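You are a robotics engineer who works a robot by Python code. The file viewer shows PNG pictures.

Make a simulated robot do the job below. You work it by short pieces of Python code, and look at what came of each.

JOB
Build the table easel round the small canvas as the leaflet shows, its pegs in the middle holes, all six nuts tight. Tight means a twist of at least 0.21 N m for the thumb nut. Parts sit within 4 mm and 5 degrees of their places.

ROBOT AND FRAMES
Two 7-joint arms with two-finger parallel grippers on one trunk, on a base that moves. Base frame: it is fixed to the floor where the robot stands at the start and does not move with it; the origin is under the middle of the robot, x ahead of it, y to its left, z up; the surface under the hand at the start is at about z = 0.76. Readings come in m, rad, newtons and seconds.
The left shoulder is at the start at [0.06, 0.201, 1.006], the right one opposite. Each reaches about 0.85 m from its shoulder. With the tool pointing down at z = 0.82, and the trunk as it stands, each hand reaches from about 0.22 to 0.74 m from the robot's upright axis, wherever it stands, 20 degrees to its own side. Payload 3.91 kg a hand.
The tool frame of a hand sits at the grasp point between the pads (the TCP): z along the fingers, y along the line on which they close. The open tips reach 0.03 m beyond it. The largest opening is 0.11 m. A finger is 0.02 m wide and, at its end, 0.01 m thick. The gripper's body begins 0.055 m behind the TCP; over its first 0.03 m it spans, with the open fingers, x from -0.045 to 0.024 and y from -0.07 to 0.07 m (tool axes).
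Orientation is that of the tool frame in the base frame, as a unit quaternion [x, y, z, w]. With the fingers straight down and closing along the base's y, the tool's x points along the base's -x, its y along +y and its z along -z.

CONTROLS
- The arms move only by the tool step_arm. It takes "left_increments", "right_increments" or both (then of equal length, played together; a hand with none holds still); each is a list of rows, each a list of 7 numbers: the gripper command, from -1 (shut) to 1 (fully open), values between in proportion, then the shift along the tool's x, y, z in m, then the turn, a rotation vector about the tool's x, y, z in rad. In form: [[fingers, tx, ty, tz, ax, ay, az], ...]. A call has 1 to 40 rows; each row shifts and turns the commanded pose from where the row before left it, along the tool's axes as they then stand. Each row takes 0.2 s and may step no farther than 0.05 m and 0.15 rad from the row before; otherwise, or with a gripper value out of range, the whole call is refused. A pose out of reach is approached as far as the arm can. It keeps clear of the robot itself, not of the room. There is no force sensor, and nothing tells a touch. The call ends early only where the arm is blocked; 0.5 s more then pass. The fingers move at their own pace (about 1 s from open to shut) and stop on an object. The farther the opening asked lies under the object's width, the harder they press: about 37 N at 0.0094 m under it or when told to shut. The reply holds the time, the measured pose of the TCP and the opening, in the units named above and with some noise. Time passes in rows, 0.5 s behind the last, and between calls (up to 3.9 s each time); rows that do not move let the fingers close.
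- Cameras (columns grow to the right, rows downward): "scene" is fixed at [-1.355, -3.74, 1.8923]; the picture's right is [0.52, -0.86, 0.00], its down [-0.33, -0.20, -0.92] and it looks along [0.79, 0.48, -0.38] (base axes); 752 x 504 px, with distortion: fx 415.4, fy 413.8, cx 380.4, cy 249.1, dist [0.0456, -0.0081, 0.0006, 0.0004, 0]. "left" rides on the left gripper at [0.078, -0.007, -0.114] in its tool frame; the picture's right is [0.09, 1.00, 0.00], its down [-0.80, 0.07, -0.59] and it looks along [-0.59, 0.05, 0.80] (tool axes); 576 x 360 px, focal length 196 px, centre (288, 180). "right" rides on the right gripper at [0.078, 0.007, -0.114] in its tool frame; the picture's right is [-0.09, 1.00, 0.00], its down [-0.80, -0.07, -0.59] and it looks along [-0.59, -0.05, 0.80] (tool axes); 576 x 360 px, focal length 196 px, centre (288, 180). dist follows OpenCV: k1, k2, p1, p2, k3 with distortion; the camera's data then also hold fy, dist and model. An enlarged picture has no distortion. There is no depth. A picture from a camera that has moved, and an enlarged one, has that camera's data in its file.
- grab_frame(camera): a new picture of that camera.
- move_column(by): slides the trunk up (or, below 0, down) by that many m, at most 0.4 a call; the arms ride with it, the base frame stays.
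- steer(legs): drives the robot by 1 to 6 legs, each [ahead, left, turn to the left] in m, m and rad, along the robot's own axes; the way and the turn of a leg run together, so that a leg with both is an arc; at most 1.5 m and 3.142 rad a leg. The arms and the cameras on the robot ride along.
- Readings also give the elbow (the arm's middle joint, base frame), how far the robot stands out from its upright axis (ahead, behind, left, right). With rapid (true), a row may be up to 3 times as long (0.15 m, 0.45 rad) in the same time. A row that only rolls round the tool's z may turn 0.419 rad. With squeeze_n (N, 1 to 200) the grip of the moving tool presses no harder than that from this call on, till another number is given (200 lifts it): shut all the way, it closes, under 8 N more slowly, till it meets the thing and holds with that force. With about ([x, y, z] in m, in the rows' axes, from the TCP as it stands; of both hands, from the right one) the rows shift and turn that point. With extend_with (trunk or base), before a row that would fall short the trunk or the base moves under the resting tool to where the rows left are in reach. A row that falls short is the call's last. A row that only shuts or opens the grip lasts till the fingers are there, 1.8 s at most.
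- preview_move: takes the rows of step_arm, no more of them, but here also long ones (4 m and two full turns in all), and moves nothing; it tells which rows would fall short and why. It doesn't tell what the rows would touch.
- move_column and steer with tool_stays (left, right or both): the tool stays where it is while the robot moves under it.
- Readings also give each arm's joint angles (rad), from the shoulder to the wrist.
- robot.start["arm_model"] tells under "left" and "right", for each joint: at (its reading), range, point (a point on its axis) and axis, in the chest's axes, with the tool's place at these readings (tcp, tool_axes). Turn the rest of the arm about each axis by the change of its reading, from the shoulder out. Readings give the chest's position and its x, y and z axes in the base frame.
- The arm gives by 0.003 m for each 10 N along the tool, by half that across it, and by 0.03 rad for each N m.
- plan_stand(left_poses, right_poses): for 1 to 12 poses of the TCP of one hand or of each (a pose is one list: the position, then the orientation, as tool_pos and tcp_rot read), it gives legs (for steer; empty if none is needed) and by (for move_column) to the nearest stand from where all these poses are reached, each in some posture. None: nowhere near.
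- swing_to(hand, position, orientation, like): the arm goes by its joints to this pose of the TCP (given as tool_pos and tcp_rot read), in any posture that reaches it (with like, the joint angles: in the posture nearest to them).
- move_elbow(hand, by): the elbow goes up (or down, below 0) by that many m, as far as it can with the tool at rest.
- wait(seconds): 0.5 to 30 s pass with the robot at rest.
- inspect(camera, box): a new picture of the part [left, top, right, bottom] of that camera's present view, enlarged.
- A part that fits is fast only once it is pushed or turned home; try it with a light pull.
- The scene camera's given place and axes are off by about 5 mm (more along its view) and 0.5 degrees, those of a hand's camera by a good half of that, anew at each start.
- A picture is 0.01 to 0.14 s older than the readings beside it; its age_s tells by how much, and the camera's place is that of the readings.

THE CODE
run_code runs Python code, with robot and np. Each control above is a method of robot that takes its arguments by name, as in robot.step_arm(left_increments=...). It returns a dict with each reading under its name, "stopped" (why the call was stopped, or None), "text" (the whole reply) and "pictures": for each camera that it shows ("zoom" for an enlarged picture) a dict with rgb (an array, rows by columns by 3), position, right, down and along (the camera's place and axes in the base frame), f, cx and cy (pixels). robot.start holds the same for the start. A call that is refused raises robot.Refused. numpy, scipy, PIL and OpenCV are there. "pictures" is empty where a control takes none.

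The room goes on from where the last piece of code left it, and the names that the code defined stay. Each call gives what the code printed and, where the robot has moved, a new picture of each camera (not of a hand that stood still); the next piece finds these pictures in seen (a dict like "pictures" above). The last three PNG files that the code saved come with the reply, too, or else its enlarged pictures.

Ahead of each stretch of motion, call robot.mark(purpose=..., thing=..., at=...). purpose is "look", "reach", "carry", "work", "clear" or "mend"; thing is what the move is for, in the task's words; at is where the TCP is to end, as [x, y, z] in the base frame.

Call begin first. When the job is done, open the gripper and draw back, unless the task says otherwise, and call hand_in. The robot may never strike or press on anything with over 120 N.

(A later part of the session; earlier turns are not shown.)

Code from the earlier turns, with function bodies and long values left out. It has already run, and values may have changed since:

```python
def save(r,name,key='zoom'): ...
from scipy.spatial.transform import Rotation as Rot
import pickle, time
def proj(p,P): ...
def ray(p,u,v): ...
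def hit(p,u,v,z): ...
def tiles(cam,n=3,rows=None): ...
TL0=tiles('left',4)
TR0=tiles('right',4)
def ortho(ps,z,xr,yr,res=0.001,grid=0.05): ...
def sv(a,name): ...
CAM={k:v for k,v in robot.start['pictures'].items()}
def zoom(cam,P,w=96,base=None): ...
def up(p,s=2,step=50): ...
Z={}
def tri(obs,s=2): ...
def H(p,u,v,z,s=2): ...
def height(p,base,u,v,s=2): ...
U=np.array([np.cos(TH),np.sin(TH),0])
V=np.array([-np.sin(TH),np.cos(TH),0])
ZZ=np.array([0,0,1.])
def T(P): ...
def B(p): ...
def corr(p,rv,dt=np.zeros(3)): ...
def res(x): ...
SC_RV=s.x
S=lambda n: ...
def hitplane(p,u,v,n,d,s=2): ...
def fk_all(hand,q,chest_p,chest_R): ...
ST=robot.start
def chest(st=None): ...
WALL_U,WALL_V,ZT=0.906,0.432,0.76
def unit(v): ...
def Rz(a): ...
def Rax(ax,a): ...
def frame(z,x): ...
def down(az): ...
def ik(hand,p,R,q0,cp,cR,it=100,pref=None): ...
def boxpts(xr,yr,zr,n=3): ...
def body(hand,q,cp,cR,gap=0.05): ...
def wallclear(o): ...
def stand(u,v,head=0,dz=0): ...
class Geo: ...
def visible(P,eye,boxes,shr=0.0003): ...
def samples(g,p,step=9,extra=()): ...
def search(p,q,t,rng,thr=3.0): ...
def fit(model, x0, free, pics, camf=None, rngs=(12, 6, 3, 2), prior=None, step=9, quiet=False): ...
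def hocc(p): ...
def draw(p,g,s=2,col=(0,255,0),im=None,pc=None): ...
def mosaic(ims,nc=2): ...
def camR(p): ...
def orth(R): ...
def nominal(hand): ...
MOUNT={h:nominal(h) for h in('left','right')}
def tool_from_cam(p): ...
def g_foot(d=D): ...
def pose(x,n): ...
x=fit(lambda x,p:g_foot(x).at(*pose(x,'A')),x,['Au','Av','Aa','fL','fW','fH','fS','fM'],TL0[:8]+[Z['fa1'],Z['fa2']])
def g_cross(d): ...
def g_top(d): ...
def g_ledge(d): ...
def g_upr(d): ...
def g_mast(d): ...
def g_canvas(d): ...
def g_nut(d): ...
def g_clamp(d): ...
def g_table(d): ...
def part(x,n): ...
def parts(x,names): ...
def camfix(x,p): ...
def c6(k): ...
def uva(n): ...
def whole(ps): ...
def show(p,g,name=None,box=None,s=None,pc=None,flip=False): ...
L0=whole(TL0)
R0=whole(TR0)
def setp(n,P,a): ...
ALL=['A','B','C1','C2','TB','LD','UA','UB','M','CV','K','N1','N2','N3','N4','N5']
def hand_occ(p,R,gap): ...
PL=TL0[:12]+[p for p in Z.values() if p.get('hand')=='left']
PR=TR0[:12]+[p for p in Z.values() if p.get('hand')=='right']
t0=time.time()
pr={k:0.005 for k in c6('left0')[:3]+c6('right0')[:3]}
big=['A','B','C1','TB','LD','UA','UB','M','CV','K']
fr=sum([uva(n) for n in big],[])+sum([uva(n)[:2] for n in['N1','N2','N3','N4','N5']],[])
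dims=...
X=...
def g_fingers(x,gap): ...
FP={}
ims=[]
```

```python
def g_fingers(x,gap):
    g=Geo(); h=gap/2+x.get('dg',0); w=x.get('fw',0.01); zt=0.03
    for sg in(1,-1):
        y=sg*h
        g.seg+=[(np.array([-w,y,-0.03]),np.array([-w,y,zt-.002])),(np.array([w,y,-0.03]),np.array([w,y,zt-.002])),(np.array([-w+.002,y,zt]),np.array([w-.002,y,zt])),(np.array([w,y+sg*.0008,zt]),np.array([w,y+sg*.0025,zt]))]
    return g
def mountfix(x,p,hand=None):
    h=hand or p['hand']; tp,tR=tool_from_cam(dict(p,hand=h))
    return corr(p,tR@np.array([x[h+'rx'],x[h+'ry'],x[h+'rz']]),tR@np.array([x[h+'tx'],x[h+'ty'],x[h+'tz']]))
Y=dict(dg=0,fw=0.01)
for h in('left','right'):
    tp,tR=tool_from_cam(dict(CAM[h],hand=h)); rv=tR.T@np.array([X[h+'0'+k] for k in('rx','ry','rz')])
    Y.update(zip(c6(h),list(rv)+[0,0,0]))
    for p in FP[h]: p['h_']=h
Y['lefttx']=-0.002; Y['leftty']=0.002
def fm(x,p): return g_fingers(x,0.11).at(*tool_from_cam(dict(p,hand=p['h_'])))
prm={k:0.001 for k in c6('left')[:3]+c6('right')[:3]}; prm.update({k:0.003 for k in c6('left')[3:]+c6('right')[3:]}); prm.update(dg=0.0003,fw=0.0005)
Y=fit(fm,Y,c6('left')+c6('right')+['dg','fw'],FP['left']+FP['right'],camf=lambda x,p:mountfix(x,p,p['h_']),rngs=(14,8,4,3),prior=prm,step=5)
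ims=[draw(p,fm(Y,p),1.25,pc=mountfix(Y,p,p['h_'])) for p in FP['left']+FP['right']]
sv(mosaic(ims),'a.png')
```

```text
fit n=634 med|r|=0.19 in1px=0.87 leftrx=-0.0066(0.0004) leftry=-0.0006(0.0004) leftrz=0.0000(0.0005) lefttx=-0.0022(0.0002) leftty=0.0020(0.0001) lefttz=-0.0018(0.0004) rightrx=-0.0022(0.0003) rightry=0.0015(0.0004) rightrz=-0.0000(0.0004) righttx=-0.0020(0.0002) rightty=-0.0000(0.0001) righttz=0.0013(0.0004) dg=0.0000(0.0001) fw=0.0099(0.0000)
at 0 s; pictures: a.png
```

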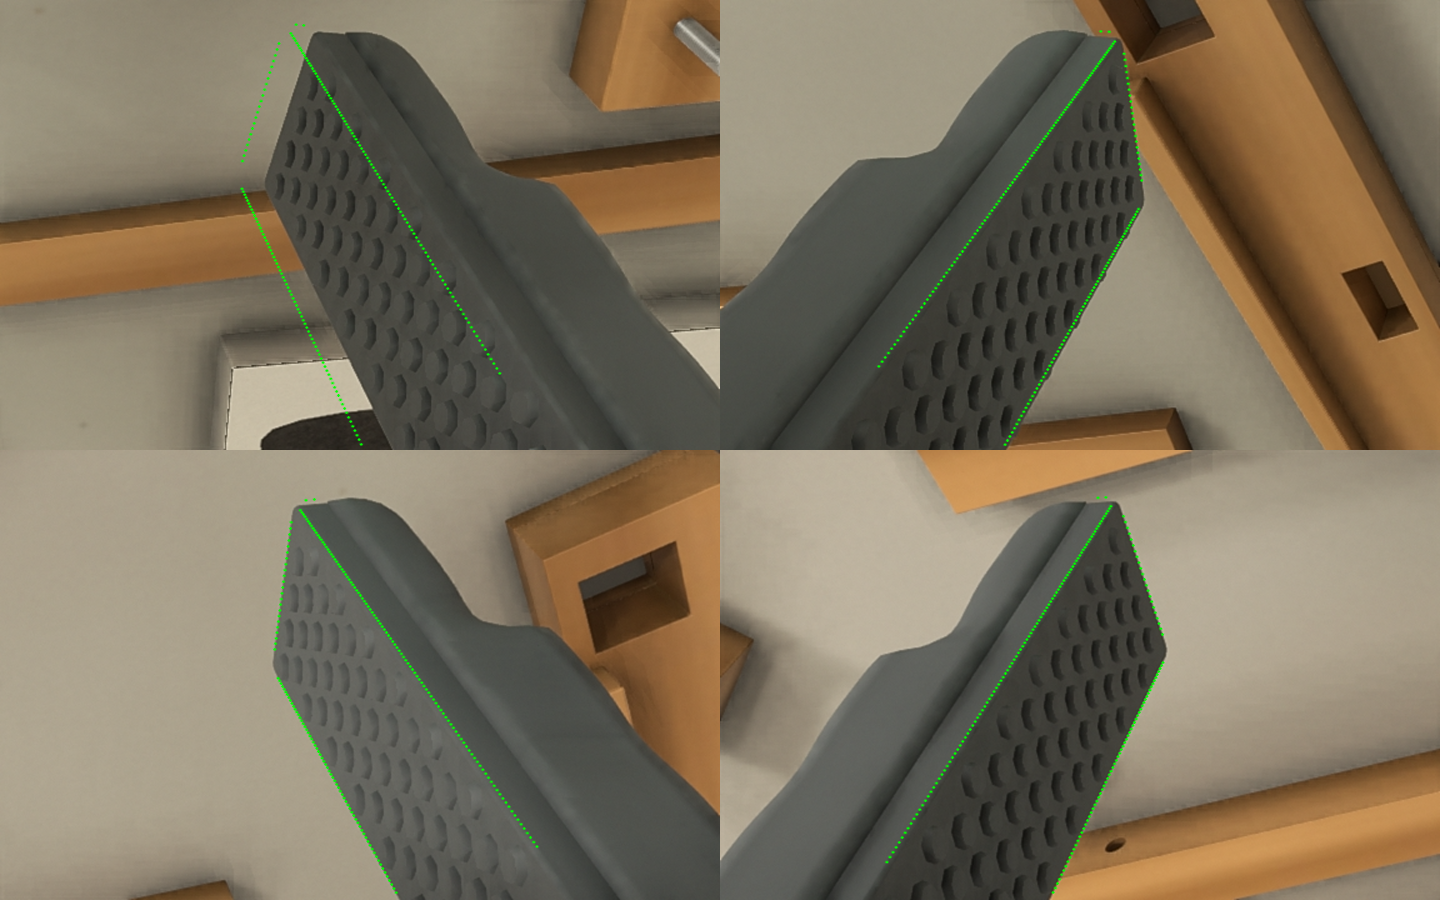

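```python
def g_fingers(x,gap):
    g=Geo(); h=gap/2; w=x.get('fw',0.01); zt=0.03; c=x.get('ch',0.0002)
    for sg in(1,-1):
        y=sg*(h+c)
        g.seg+=[(np.array([-w+c,y,-0.03]),np.array([-w+c,y,zt-.002])),(np.array([-w+.002,y,zt-c]),np.array([w-.002,y,zt-c])),(np.array([w-c,y+sg*.0008,zt-c]),np.array([w-c,y+sg*.0025,zt-c]))]
    return g
Y.update(lefttx=-0.004,leftty=0.0005,lefttz=0.003,ch=0.0002,fw=0.01)
prm.update(ch=0.0002,fw=0.0001)
Y=fit(fm,Y,c6('left')+c6('right')+['ch','fw'],FP['left']+FP['right'],camf=lambda x,p:mountfix(x,p,p['h_']),rngs=(14,8,4,3),prior=prm,step=4)
ims=[draw(p,fm(Y,p),1.25,pc=mountfix(Y,p,p['h_'])) for p in FP['left']+FP['right']]
sv(mosaic(ims),'a.png')
```

```text
fit n=464 med|r|=0.08 in1px=0.98 leftrx=-0.0064(0.0004) leftry=-0.0007(0.0005) leftrz=-0.0001(0.0004) lefttx=-0.0034(0.0001) leftty=0.0005(0.0001) lefttz=0.0014(0.0002) rightrx=-0.0021(0.0004) rightry=0.0013(0.0005) rightrz=0.0000(0.0004) righttx=-0.0013(0.0001) rightty=0.0001(0.0001) righttz=0.0002(0.0002) ch=0.0003(0.0000) fw=0.0100(0.0000)
at 0 s; pictures: a.png
```

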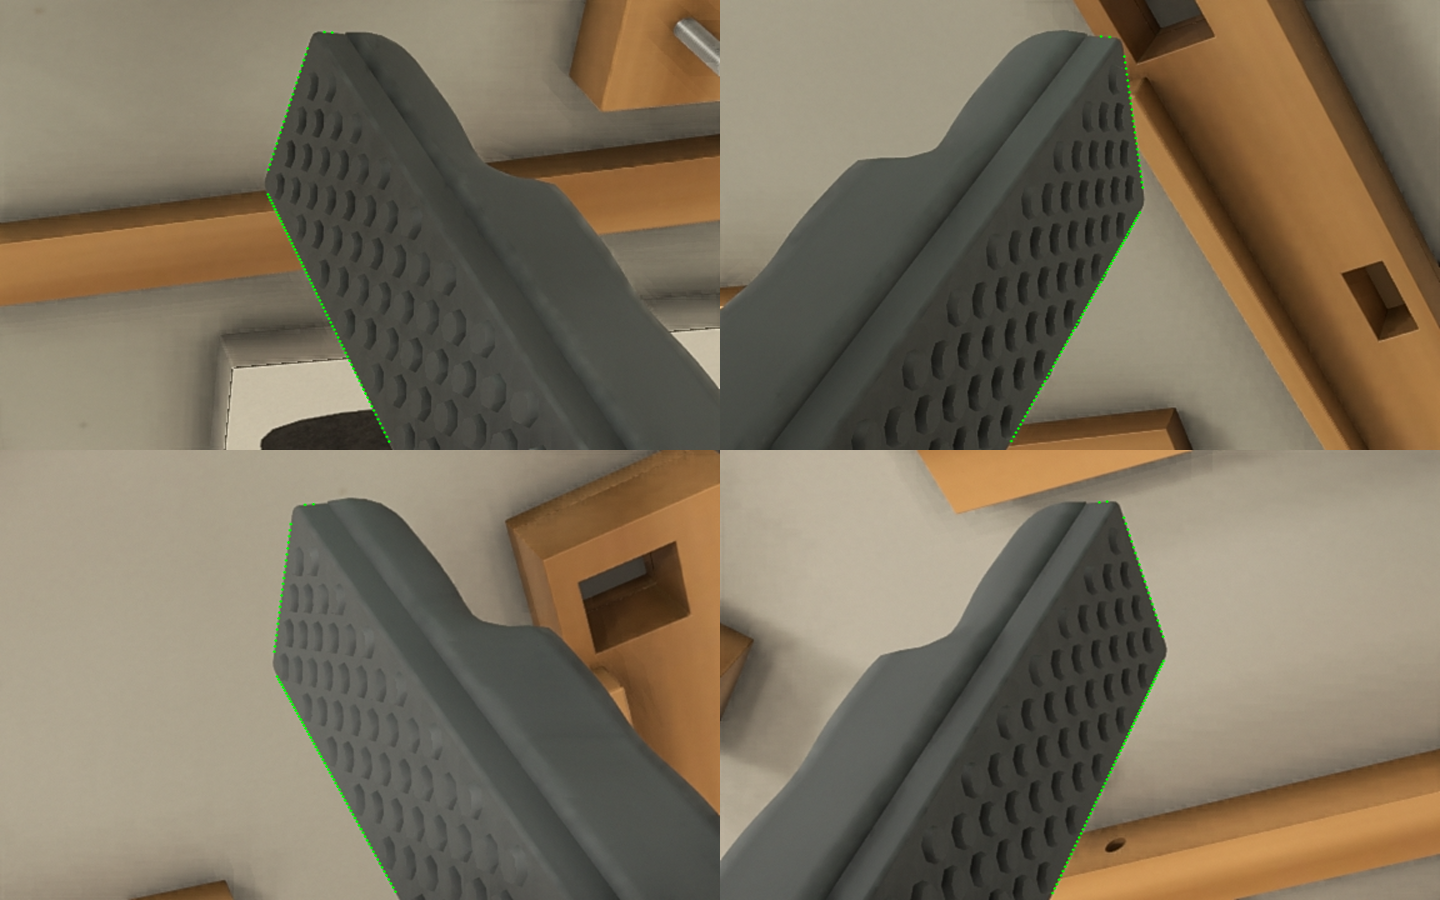

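```python
lib3=r'''
NOM={h:nominal(h) for h in('left','right')}
def set_mount(Y):
    for h in('left','right'):
        t,Q=NOM[h]; MOUNT[h]=(t+np.array([Y[h+k] for k in('tx','ty','tz')]),Rot.from_rotvec([Y[h+k] for k in('rx','ry','rz')]).as_matrix()@Q)
def reading(h,st=None):
    st=st or ST; return np.array(st[h+'_tool_pos']),Rot.from_quat(st[h+'_tcp_rot']).as_matrix()
def gcmd(w): return float(np.clip(w/0.055-1,-1,1))
def plan(p0,R0,g0,wps,smooth=0.4):
    # wps: dicts p,R,g(opening m),v (m/s),w (rad/s),t (least time)
    dt=0.02; P=[p0];Q=[Rot.from_matrix(R0).as_quat()];G=[g0]; p,R,g=p0,R0,g0
    for w in wps:
        p1=np.asarray(w.get('p',p),float); R1=w.get('R',R); g1=w.get('g',g)
        rv=Rot.from_matrix(R.T@R1).as_rotvec()
        if 'roll' in w: rv=np.array([0,0,w['roll']]); R1=R@Rot.from_rotvec(rv).as_matrix()
        pure=np.linalg.norm(rv[:2])<1e-6 and np.linalg.norm(p1-p)<1e-9
        t=max(np.linalg.norm(p1-p)/w.get('v',0.2),np.linalg.norm(rv)/w.get('w',0.68),w.get('t',0.02)); n=int(np.ceil(t/dt))
        for k in range(1,n+1):
            P.append(p+(p1-p)*k/n); q=Rot.from_matrix(R@Rot.from_rotvec(rv*k/n).as_matrix()).as_quat()
            Q.append(q if q@Q[-1]>0 else -q); G.append(g1 if w.get('gnow') else g+(g1-g)*k/n)
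        p,R,g=p1,R1,g1
    A=np.c_[np.array(P),np.array(Q),np.array(G)]; m=max(1,int(round(smooth/dt)))
    Ap=np.r_[np.repeat(A[:1],m-1,0),A,np.repeat(A[-1:],m-1,0)]
    A2=np.stack([np.convolve(Ap[:,i],np.ones(m)/m,'valid') for i in range(8)],1)
    A2[:,7]=np.r_[A[:,7],np.repeat(A[-1:,7],m-1)]
    n=int(np.ceil((len(A2)-1)*dt/0.2-1e-9)); tt=np.linspace(0,len(A2)-1,n+1)[1:]
    A3=np.stack([np.interp(tt,np.arange(len(A2)),A2[:,i]) for i in range(8)],1)
    return [(a[:3],Rot.from_quat(a[3:7]).as_matrix(),a[7]) for a in A3]
def rows_of(p,R,traj):
    rows=[]
    for p1,R1,g in traj:
        rows.append([gcmd(g)]+[float(v) for v in R.T@(p1-p)]+[float(v) for v in Rot.from_matrix(R.T@R1).as_rotvec()]); p,R=p1,R1
    return rows
def note_state(r,tag=''):
    global ST
    if 'left_tool_pos' in r: ST=r; LOG.append((tag,{k:v for k,v in r.items() if k!='pictures'},{h:(CMD[h][0].copy(),CMD[h][1].copy()) for h in CMD}))
    for h in('left','right'):
        if h in r.get('pictures',{}):
            p=r['pictures'][h]; t,Q=NOM[h]; R=orth(camR(p))@Q.T; CAMT[h]=(p['position']-R@t,R)
def report(hs):
    for h in hs:
        p,R=reading(h); print(h,'t=%.1f'%ST['time_s'],'T',T(p),'err mm',(T(p-CMD[h][0])*1000).round(1),'rot mrad',(T(Rot.from_matrix(R@CMD[h][1].T).as_rotvec())*1000).round(1),'gap',ST[h+'_finger_gap'],'q',np.round(ST[h+'_joint angles'],2))
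def play(tr,quiet=False,**kw):
    n=max(len(t) for t in tr.values())
    tr={h:list(t)+[t[-1]]*(n-len(t)) for h,t in tr.items()}
    k=int(np.ceil(n/40)); cuts=np.linspace(0,n,k+1).round().astype(int)
    for a,b in zip(cuts[:-1],cuts[1:]):
        r=robot.step_arm(**{h+'_increments':rows_of(*CMD[h],t[a:b]) for h,t in tr.items()},**kw)
        for h,t in tr.items(): CMD[h]=(t[b-1][0],t[b-1][1]); GAP[h]=t[b-1][2]
        note_state(r,'step')
        if r['stopped'] or 'short' in r['text'] or 'block' in r['text']:
            print('!!',r['stopped'],r['text']); report(tr); raise RuntimeError('stopped')
    if not quiet: report(tr)
    return r
def traj(h,wps,smooth=0.4): return plan(*CMD[h],GAP[h],wps,smooth)
def go(smooth=0.4,quiet=False,squeeze_n=None,**hs):
    kw={} if squeeze_n is None else dict(squeeze_n=squeeze_n)
    return play({h:traj(h,w,smooth) for h,w in hs.items()},quiet,**kw)
def grip(h,g,squeeze_n=None,quiet=False):
    kw={} if squeeze_n is None else dict(squeeze_n=squeeze_n)
    return play({h:[(CMD[h][0],CMD[h][1],g)]},quiet,**kw)
def check(h,wps,q0=None,ch=None,verbose=True,start=None,smooth=0.4):
    tr=plan(*(start or CMD[h]),GAP[h],wps,smooth); q=np.array(ST[h+'_joint angles'] if q0 is None else q0); ch=ch or chest(); worst=(9,''); em=0; qs=[]
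    for p,R,g in tr:
        q,e=ik(h,p,R,q,*ch); em=max(em,e); worst=min(worst,wallclear(body(h,q,*ch,g))); qs.append(q)
    if verbose:
        print(h,'rows',len(tr),'ik err %.4f'%em,'wall %.3f %s'%worst,'q end',q.round(2))
        if start is None and q0 is None: print('  ',robot.preview_move(**{h+'_increments':rows_of(*CMD[h],tr[::int(np.ceil(len(tr)/39))]+[tr[-1]])})['text'])
    return qs
def cam_at(h,tp,tR):
    t,Q=MOUNT[h]; C=tR@Q; return dict(position=tp+tR@t,right=C[:,0],down=C[:,1],along=C[:,2],f=196.1,cx=288.,cy=180.)
def tool_est(h):
    p,R=CMD[h]; return p+OFF[h], reading(h)[1]
SHOT=[0]
def shot(h,targets,tool=None):
    # targets: (point,width px) or a box
    SHOT[0]+=1; c=cam_at(h,*(tool or tool_est(h))); out=[]
    for t in targets:
        if len(t)==4: box=list(t)
        else:
            (u,v),z=proj(c,t[0]); w=int(t[1])//8*8; hh=w*5//8
            if z<=0 or not(-w/2<u<576+w/2 and -hh/2<v<360+hh/2): print('not in view',u,v); continue
            l=int(round(np.clip(u-w/2,0,576-w))); tt=int(round(np.clip(v-hh/2,0,360-hh))); box=[l,tt,l+w,tt+hh]
        p=robot.inspect(camera=h,box=box)['pictures']['zoom']
        p.update({k:c[k] for k in('position','right','down','along')},hand=h,gap=ST[h+'_finger_gap'],shot='s%d'%SHOT[0],cmd=CMD[h]); out.append(p)
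    SHOTS['s%d'%SHOT[0]]=out
    return out
WIDE=[[l,t,l+192,t+120] for t in(0,100) for l in(0,192,384)]
def locate(ps,names,free=(),x=None,rngs=(12,6,3,2),pos=0.002,rot=0.002,extra=None,prior=None,quiet=False,step=9):
    x=dict(x or X); ks=sorted({p['shot'] for p in ps}); pr=dict(prior or {}); fr=[]
    for k in ks:
        for i,s in enumerate(c6(k)): x.setdefault(s,0.); pr[s]=rot if i<3 else pos
        fr+=c6(k)
    m=(lambda x,p:parts(x,names)+extra(x,p)) if extra else (lambda x,p:parts(x,names))
    return fit(m,x,fr+list(free),ps,camf=camfix,rngs=rngs,prior=pr,quiet=quiet,step=step)
def tool_seen(x,p): return tool_from_cam(camfix(x,p))
def view(ps,x,names,name='a.png',extra=None,s=None,nc=2):
    s=s or (2 if len(ps)==1 else 1.25 if nc==2 else 0.9); ims=[]
    for p in ps:
        g=parts(x,names)
        if extra: g=g+extra(x,p)
        ims.append(draw(p,g,s,pc=camfix(x,p)) if g.seg or g.cyl else up(p,s))
    sv(mosaic(ims,min(nc,len(ims))),name)
def mark(purpose,thing,at): robot.mark(purpose=purpose,thing=thing,at=[round(float(v),4) for v in at])
'''
exec(lib3); open('lib3.py','w').write(lib3)
set_mount(Y); LOG=[]; SHOTS={}; CAMT={}
RD=np.diag([-1.,1,-1])
CMD={'left':(np.array([0.4268,0.129,1.0313]),RD.copy()),'right':(np.array([0.3972,-0.2014,1.0005]),RD.copy())}
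GAP={'left':0.11,'right':0.11}; OFF={'left':np.zeros(3),'right':np.zeros(3)}
pA,RA=pose(X,'A'); Rg=down(180+np.degrees(X['Aa']))
pre=pA+ZZ*0.10
wp=[dict(p=pre,R=Rg,g=0.056)]
check('left',wp)
mark('reach','first foot of the easel',pre)
r=go(left=wp); print(r['text']); print(CAMT['left'][0]-CMD['left'][0])
ps=shot('left',WIDE)
x=locate(ps,['A','LD','UA','M','TB','N2'])
print('seen-cmd',T(tool_seen(x,ps[0])[0]-CMD['left'][0]))
view(ps,x,ALL,nc=3)
```

```text
left rows 10 ik err 0.0001 wall 0.073 elbow/left q end [ 0.1   0.41 -0.31  1.89 -0.3   0.75  0.02]
   every row is in reach
left t=3.1 T [0.4627 0.2764 0.8598] err mm [ 0.4 -1.8 -0.2] rot mrad [-2.3 -3.8 -3. ] gap 0.0558 q [ 0.1   0.4  -0.31  1.9  -0.3   0.75  0.02]
time_s: 3.1
left_tool_pos: [0.4043, 0.3564, 0.8598]
left_tcp_rot: [-0.095, 0.996, -0.001, 0.002]
left_finger_gap: 0.0558
left_joint angles: [0.105, 0.4, -0.307, 1.895, -0.298, 0.749, 0.016]
left_elbow: [0.1933, 0.3228, 1.2916]
right_tool_pos: [0.3968, -0.2013, 1.001]
right_tcp_rot: [0.0, 1.0, 0.0, -0.001]
right_finger_gap: 0.1099
right_joint angles: [-0.119, 0.197, 0.096, 1.852, -0.387, 1.197, 0.377]
right_elbow: [0.1249, -0.3077, 1.323]
left joints allow a turn about the tool's z of: [3.316, -4.189]
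trunk travel left (down, up): [-0.45, 0.14]
robot x, y, heading: [-0.0009, 0.0006, -0.002]
stands out: [0.453, 0.287, 0.417, 0.376]
chest position: [0.0013, 0.0006, 1.0057]
chest axes: [[1.0, 0.0, -0.0015], [0.0, 1.0, -0.0003], [0.0015, 0.0003, 1.0]]
Traceback (most recent call last):
  File "code24", line 117, in <module>
    r=go(left=wp); print(r['text']); print(CAMT['left'][0]-CMD['left'][0])
                                           ~~~~^^^^^^^^
KeyError: 'left'
at 3 s; pictures: scene, left
```

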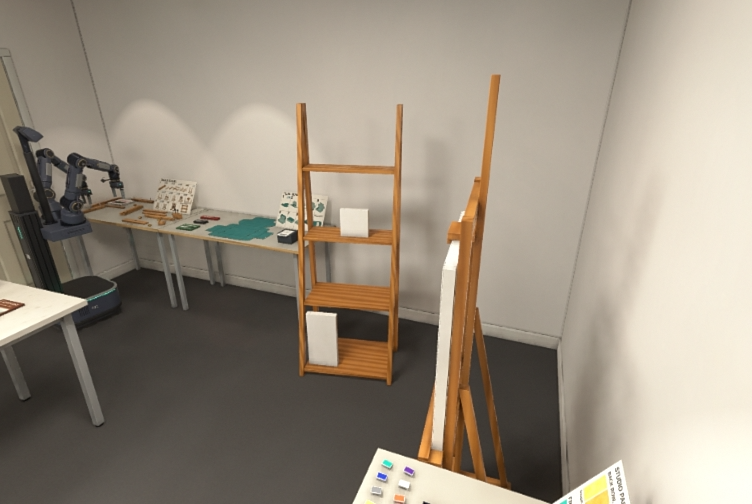

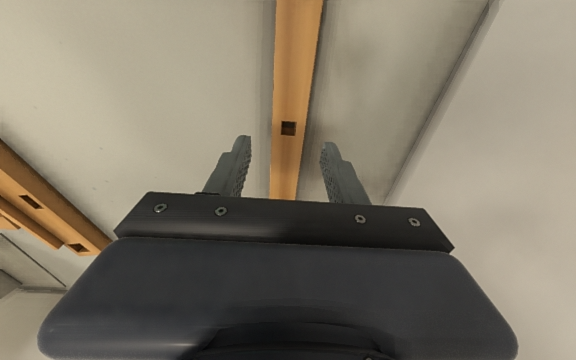

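```python
def shot(h,targets,tool=None):
    SHOT[0]+=1; c=cam_at(h,*(tool or tool_est(h))); out=[]
    for t in targets:
        if len(t)==4: box=list(t)
        else:
            (u,v),z=proj(c,t[0]); w=int(t[1])//8*8; hh=w*5//8
            if z<=0 or not(-w/2<u<576+w/2 and -hh/2<v<360+hh/2): print('not in view',u,v); continue
            l=int(round(np.clip(u-w/2,0,576-w))); tt=int(round(np.clip(v-hh/2,0,360-hh))); box=[l,tt,l+w,tt+hh]
        p=robot.inspect(camera=h,box=box)['pictures']['zoom']
        t_,Q=NOM[h]; R=orth(camR(p))@Q.T; raw=(p['position']-R@t_,R)
        p.update({k:c[k] for k in('position','right','down','along')},hand=h,gap=ST[h+'_finger_gap'],shot='s%d'%SHOT[0],cmd=CMD[h],raw=raw,read=reading(h)); out.append(p)
    SHOTS['s%d'%SHOT[0]]=out
    return out
def dpose(a,b): return (T(a[0]-b[0])*1000).round(1),(T(Rot.from_matrix(a[1]@b[1].T).as_rotvec())*1000).round(1)
def cmp(x,p):
    print('vs cmd: seen',*dpose(tool_seen(x,p),p['cmd']),' camdata',*dpose(p['raw'],p['cmd']),' reading',*dpose(p['read'],p['cmd']))
ps=shot('left',WIDE)
x=locate(ps,['A','LD','UA','M','C1','C2'][:2],rot=0.004)
cmp(x,ps[0])
view(ps,x,ALL,nc=3)
```

```text
fit n=225 med|r|=0.15 in1px=0.99 s1rx=-0.0036(0.0009) s1ry=-0.0011(0.0010) s1rz=-0.0008(0.0005) s1tx=-0.0017(0.0002) s1ty=-0.0014(0.0002) s1tz=-0.0006(0.0003)
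vs cmd: seen [-1.9 -1.6 -0.6] [-6.1 -4.2 -3.8]  camdata [ 2.6 -0.2  1.6] [-2.5 -4.3 -1.6]  reading [ 0.4 -1.8 -0.2] [-2.3 -3.8 -3. ]
at 3 s; pictures: a.png
```

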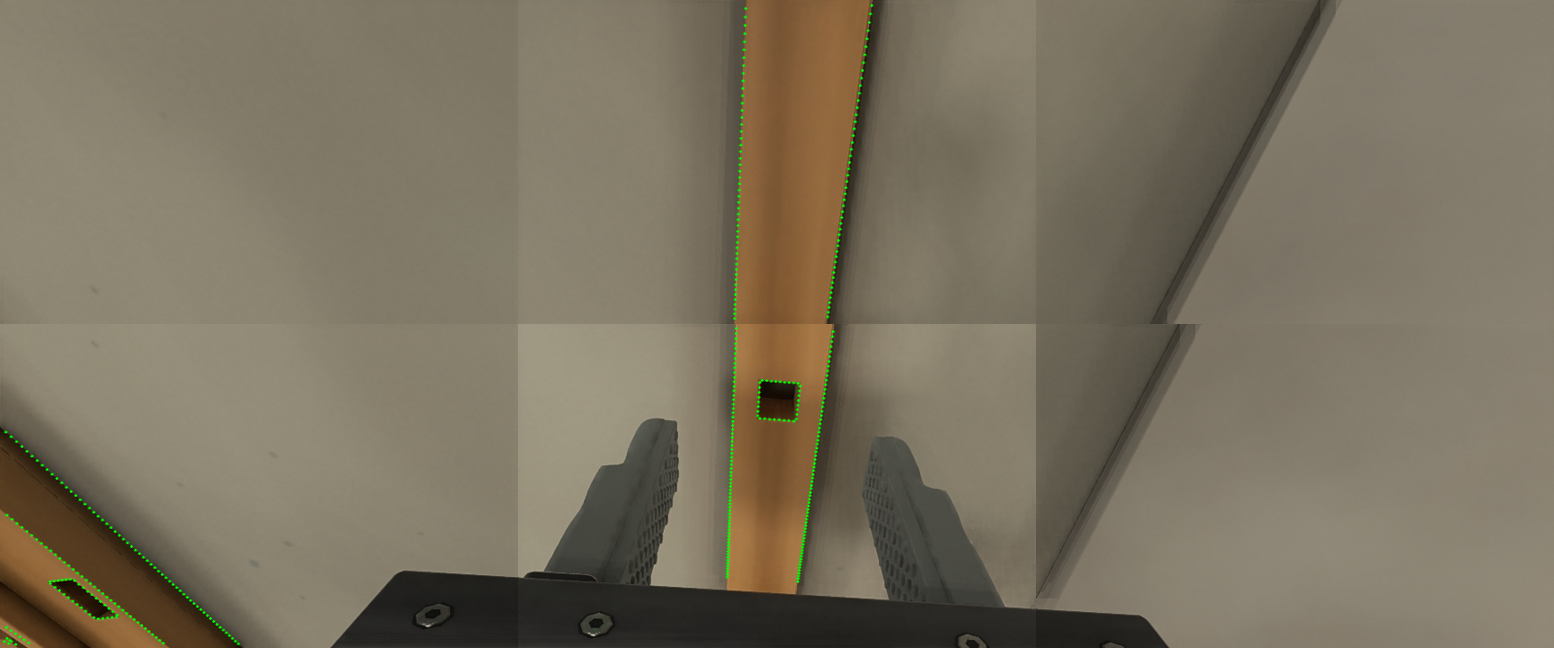

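```python
OFF['left']=B([-0.0019,-0.0015,-0.0005])
EC=np.array([0.47,0.12]); EY=10.
F_=Rz(EY)@U; E_=Rz(EY)@V
pA,RA=pose(X,'A'); g0=pA+ZZ*0.034-OFF['left']
mark('reach','first foot of the easel',g0)
go(left=[dict(p=g0,v=0.11)])
grip('left',0.0)
tA=B([EC[0],EC[1],ZT])+E_*X['S']; g1=tA+ZZ*0.034-OFF['left']; R1=down(180+EY)
mark('carry','first foot of the easel',g1)
go(left=[dict(p=g0+ZZ*0.012,v=0.06),dict(p=g1+ZZ*0.012,R=R1,v=0.1),dict(p=g1,v=0.035)])
ps=shot('left',WIDE)
x=dict(X); x.update(Au=T(tA)[0],Av=T(tA)[1],Aa=np.radians(EY))
x=locate(ps,['A','LD'],uva('A'),x=x,rot=0.003)
cmp(x,ps[0]); view(ps,x,ALL,nc=3)
```

```text
left t=4.4 T [0.464  0.2788 0.7954] err mm [-0.3 -0.9  0.9] rot mrad [-2.2 -1.8 -3. ] gap 0.0558 q [ 0.18  0.56 -0.3   1.9  -0.29  0.56  0.  ]
left t=5.4 T [0.4636 0.2796 0.7964] err mm [-0.6  0.   1.9] rot mrad [-0.2 -2.  -3. ] gap 0.0333 q [ 0.17  0.56 -0.3   1.9  -0.29  0.57  0.  ]
left t=7.5 T [0.4554 0.2195 0.7966] err mm [ 0.8 -0.1  2.1] rot mrad [-2.  -2.  -4.7] gap 0.0333 q [-0.03  0.59 -0.37  1.98 -0.27  0.52  0.31]
fit n=127 med|r|=0.08 in1px=0.94 s2rx=-0.0009(0.0012) s2ry=-0.0008(0.0013) s2rz=-0.0002(0.0015) s2tx=0.0003(0.0010) s2ty=-0.0007(0.0008) s2tz=0.0013(0.0002) Au=0.4527(0.0010) Av=0.2172(0.0007) Aa=0.1724(0.0016)
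vs cmd: seen [-1.7 -2.4  0.8] [-3.  -2.6 -4.9]  camdata [1.9 0.1 2.5] [-1.2 -1.6 -1.9]  reading [ 0.8 -0.1  2.1] [-2.  -2.  -4.7]
at 7 s; pictures: scene, left, a.png
```

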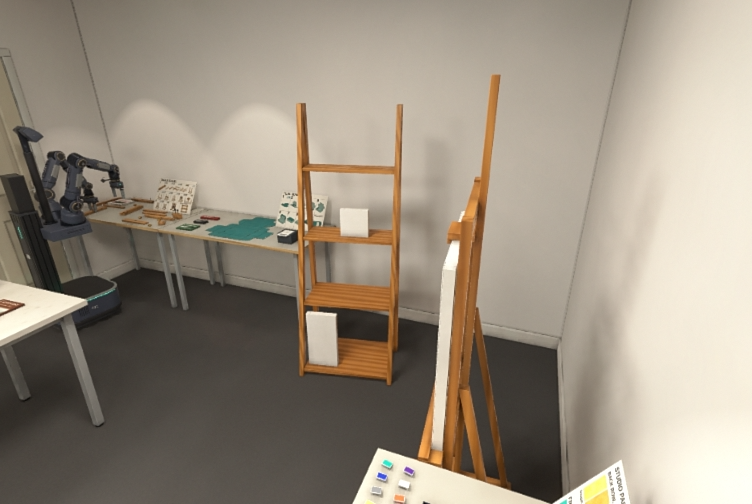

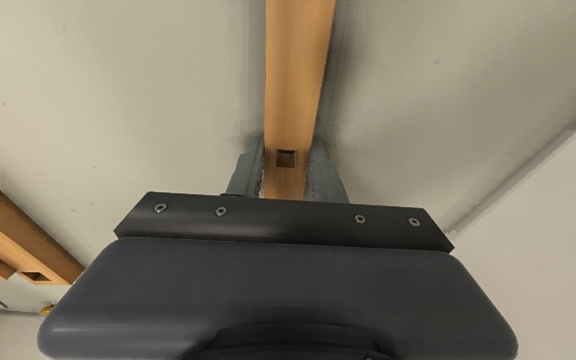

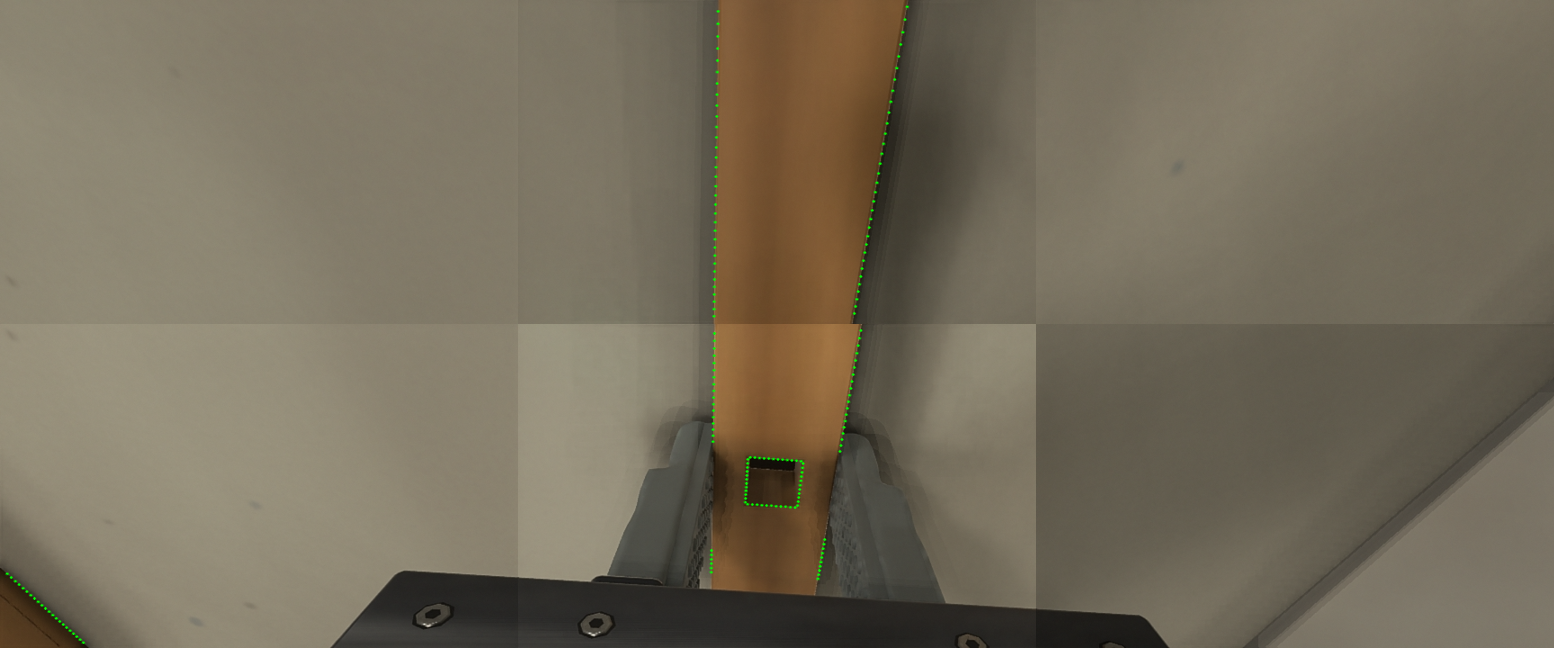

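```python
for k in uva('A'): X[k]=x[k]
def drive(u,v,head,**kw):
    x0,y0,h0=ST['robot x, y, heading']; tgt=B([u,v,0]); th=np.radians(10.55+head)-h0
    d=Rz(-np.degrees(h0+th/2))@(tgt-np.array([x0,y0,0])); d*=(th/2)/np.sin(th/2) if abs(th)>1e-6 else 1
    c0=chest(); r=robot.steer(legs=[[float(d[0]),float(d[1]),float(th)]],**kw); after_base(r,c0,kw.get('tool_stays')); return r
def after_base(r,c0,stays=None):
    c1=chest(r); Rr=orth(c1[1])@orth(c0[1]).T
    for h in CMD:
        if stays not in(h,'both'): CMD[h]=(c1[0]+Rr@(CMD[h][0]-c0[0]),Rr@CMD[h][1])
    note_state(r,'base'); a=r['robot x, y, heading']
    print('base',T([a[0],a[1],0]),'head %.2f'%(np.degrees(a[2])-10.55),'chest z',r['chest position'][2],r['stopped']); report(['left','right'])
p0,R0_=CMD['left']
mark('clear','first foot of the easel',p0+ZZ*0.1)
go(left=[dict(g=0.047,gnow=1,t=0.5),dict(p=p0+ZZ*0.055,v=0.15),dict(p=p0+ZZ*0.11+U*0.06-V*0.02,R=down(135))])
mark('reach','second foot of the easel',B([0.865,0.119,0.80]))
r=drive(0.13,-0.083,0)
```

```text
left t=11.1 T [0.5142 0.1988 0.9045] err mm [-0.4 -0.8  0. ] rot mrad [ 1.9  3.5 -1.8] gap 0.0475 q [ 0.02  0.46 -0.12  1.7  -0.36  0.97 -0.53]
base [ 0.1189 -0.0769  0.    ] head -1.10 chest z 1.0062 stopped in leg 1: the robot was blocked; the commanded pose is now the measured one
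left t=14.5 T [0.5909 0.2063 0.9046] err mm [-0.4  1.  -0.5] rot mrad [-0.5  4.5 -1.1] gap 0.0475 q [ 0.02  0.46 -0.12  1.7  -0.36  0.97 -0.53]
right t=14.5 T [ 0.5132 -0.2835  1.0004] err mm [ 2.5  1.7 -0.6] rot mrad [-2.   2.2  1.5] gap 0.1099 q [-0.12  0.2   0.1   1.85 -0.39  1.2   0.38]
at 14 s; pictures: scene, right, left
```

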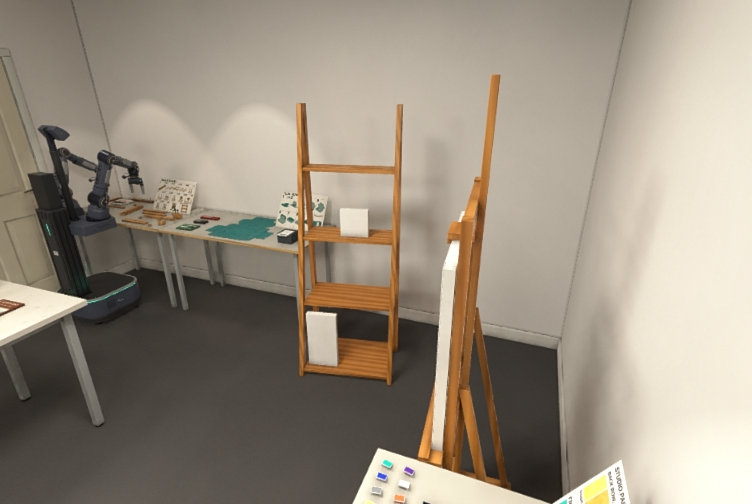

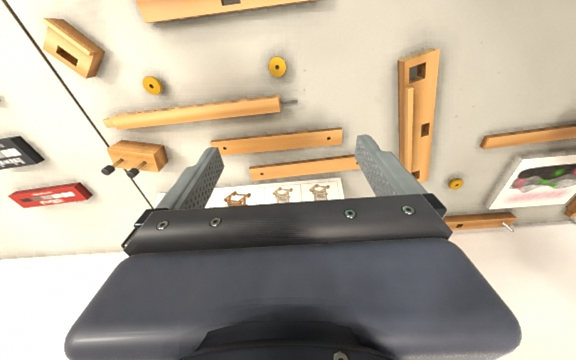

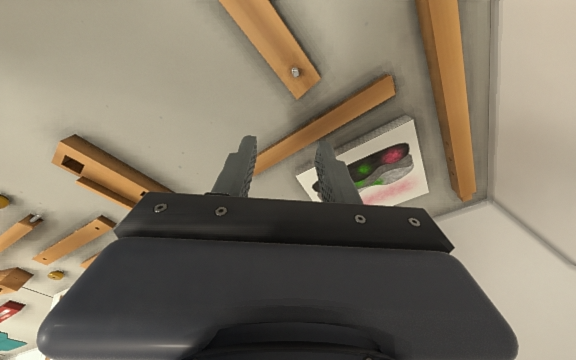

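```python
print(r['text'])
for h in CMD: CMD[h]=reading(h)
def scene(box=None,P=None,w=None):
    p=zoom('scene',P,w) if box is None else robot.inspect(camera='scene',box=box)['pictures']['zoom']
    return corr(p,SC_RV)
s1=scene([55,185,155,255]); s2=scene([30,230,200,340])
sv(up(s1,1.5),'a.png'); sv(up(s2,1.5),'b.png')
pr_=shot('right',[[l,t,l+144,t+90] for t in(0,80,160) for l in(0,144,288,432)])
x=dict(X); x['C2u']=0.655
names=['C1','TB','LD','UB','M','CV','K','N1','N2','N3','B']
x=locate(pr_,names,x=x,rot=0.004,pos=0.004,rngs=(16,8,4,2))
cmp(x,pr_[0]); view(pr_,x,ALL,'c.png',nc=4,s=0.65)
```

```text
time_s: 14.5
left_tool_pos: [0.5431, 0.311, 0.9046]
left_tcp_rot: [0.216, 0.976, -0.001, -0.002]
left_finger_gap: 0.0475
left_joint angles: [0.021, 0.464, -0.124, 1.698, -0.36, 0.967, -0.529]
left_elbow: [0.2876, 0.285, 1.2895]
right_tool_pos: [0.5564, -0.1848, 1.0004]
right_tcp_rot: [-0.084, 0.996, -0.001, -0.001]
right_finger_gap: 0.1099
right_joint angles: [-0.119, 0.197, 0.096, 1.854, -0.387, 1.196, 0.377]
right_elbow: [0.3046, -0.3366, 1.3187]
trunk travel left (down, up): [-0.45, 0.14]
robot x, y, heading: [0.131, -0.0538, 0.165]
stands out: [0.521, 0.287, 0.369, 0.377]
chest position: [0.1305, -0.0536, 1.0062]
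chest axes: [[0.9861, 0.166, -0.0017], [-0.166, 0.9861, 0.0001], [0.0017, 0.0002, 1.0]]
stopped in leg 1: the robot was blocked; the commanded pose is now the measured one
fit n=1533 med|r|=0.23 in1px=0.92 s3rx=0.0022(0.0002) s3ry=0.0006(0.0004) s3rz=-0.0006(0.0001) s3tx=-0.0018(0.0002) s3ty=0.0003(0.0001) s3tz=-0.0014(0.0000)
vs cmd: seen [-1.8  0.9 -1.4] [ 2.3  0.2 -0.6]  camdata [-1.6 -0.1 -2.8] [ 3.7 -1.4 -1.8]  reading [0. 0. 0.] [0. 0. 0.]
at 14 s; pictures: a.png, b.png, c.png
```

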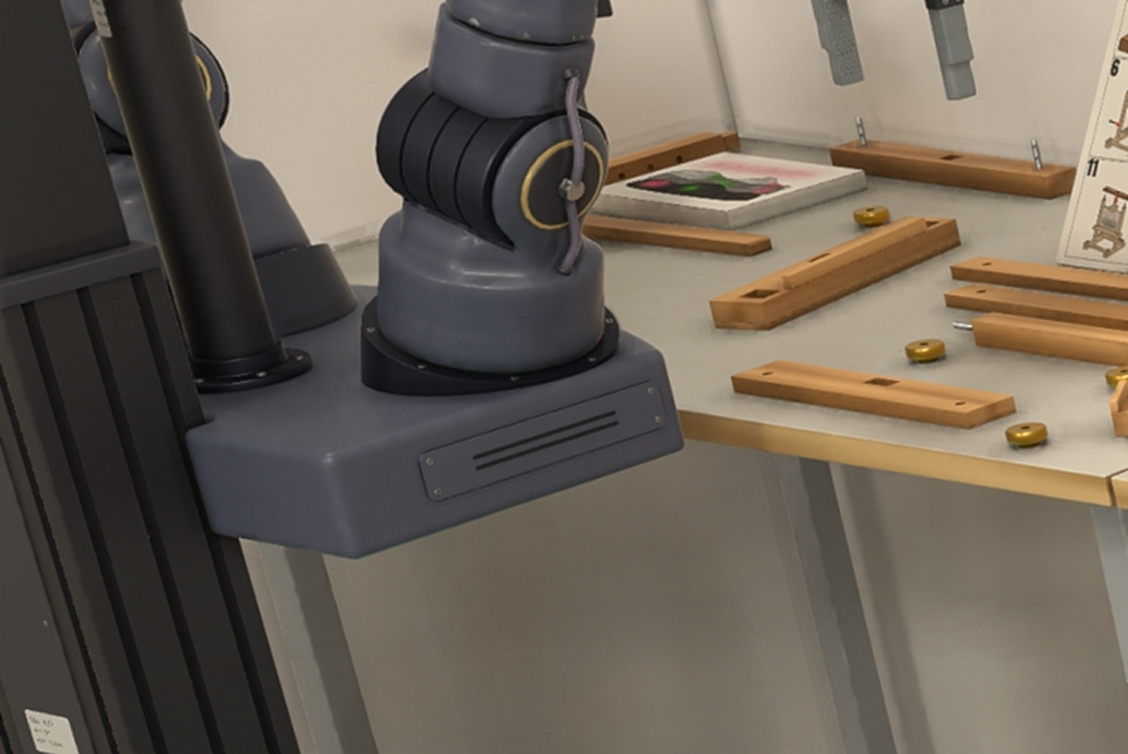

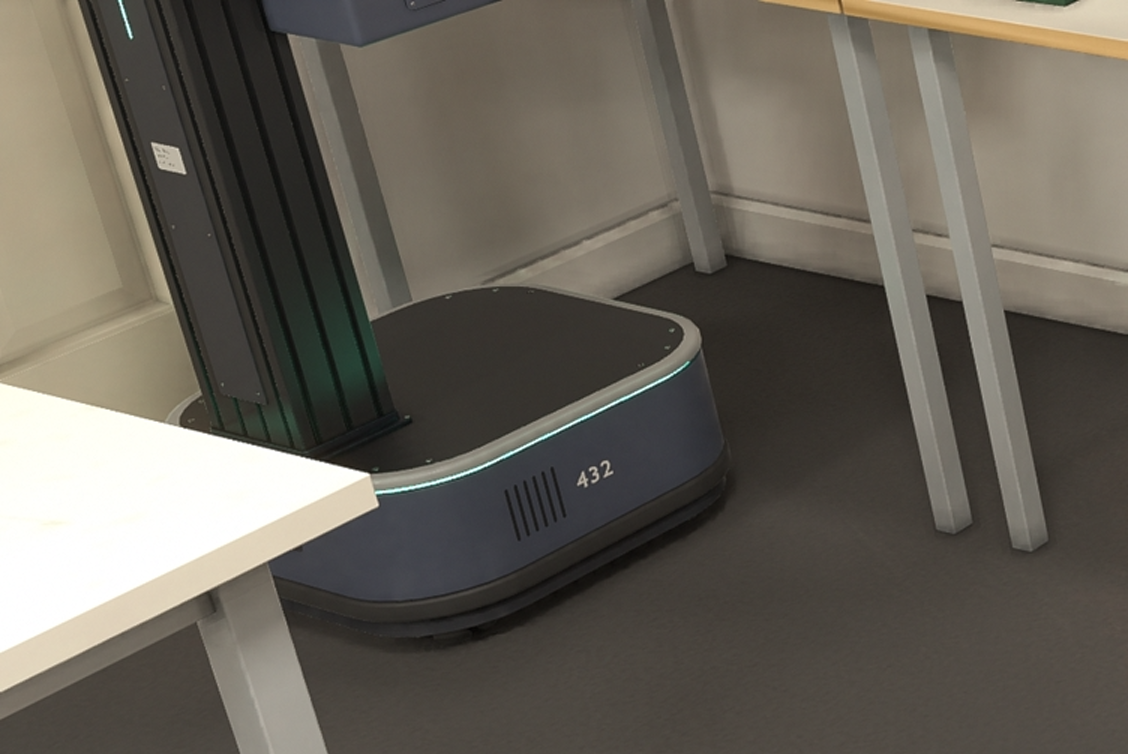

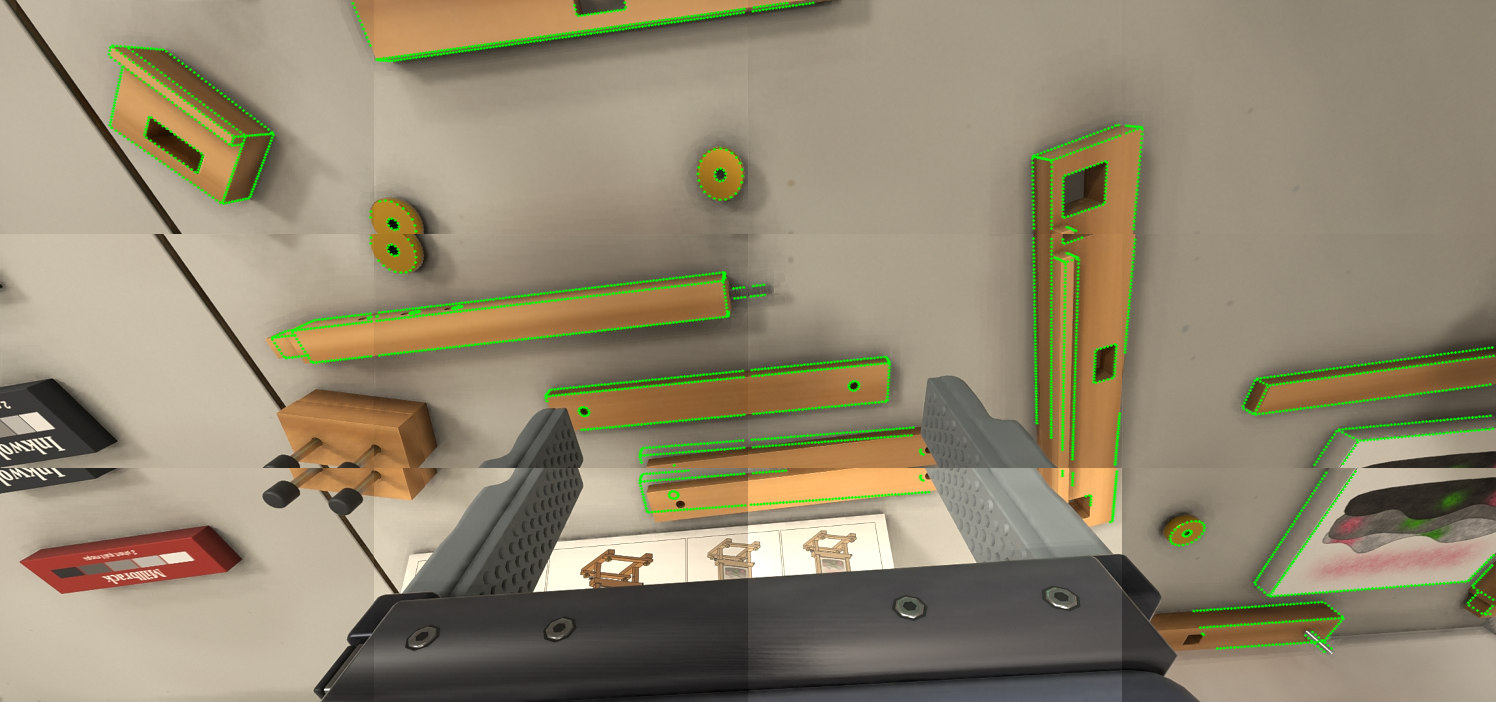

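```python
for k in c6('s3'): X[k]=x[k]
pl_=shot('left',[[l,t,l+144,t+90] for t in(0,80,160) for l in(0,144,288,432)])
x=locate(pl_,['LD','UA','M','CV','C1','UB'],rot=0.004,pos=0.004,rngs=(16,8,4,2)); cmp(x,pl_[0])
for k in c6('s4'): X[k]=x[k]
X=fit(lambda x,p:part(x,'A'),X,uva('A'),pl_,camf=camfix)
X.update(C2u=0.664,C2v=-0.254,C2a=np.pi/2)
X=fit(lambda x,p:part(x,'C2'),X,uva('C2'),pr_,camf=camfix)
view(pl_,X,ALL,'a.png',nc=4,s=0.65)
pc=shot('left',[[456,168,576,243]])[0]; pc['shot']='s4'
im=up(pc).astype(float); sv(np.clip((im-np.percentile(im,5))*2+30,0,255).astype(np.uint8),'b.png')
pb=shot('right',[[88,128,184,188]])[0]; pb['shot']='s3'; sv(up(pb),'c.png')
```

```text
fit n=1034 med|r|=0.13 in1px=0.92 s4rx=0.0016(0.0003) s4ry=-0.0029(0.0004) s4rz=0.0005(0.0001) s4tx=-0.0000(0.0001) s4ty=0.0007(0.0001) s4tz=0.0006(0.0001)
vs cmd: seen [-1.4 -0.7  0.3] [ 1.1 -3.1  0.5]  camdata [ 1.6 -0.5  1.7] [ 2.7 -2.3  0.6]  reading [0. 0. 0.] [0. 0. 0.]
fit n=152 med|r|=0.40 in1px=0.85 Au=0.4527(0.0001) Av=0.2179(0.0001) Aa=0.1742(0.0009)
fit n=207 med|r|=0.09 in1px=1.00 C2u=0.6594(0.0001) C2v=-0.2534(0.0002) C2a=1.6035(0.0007)
at 14 s; pictures: a.png, b.png, c.png
```

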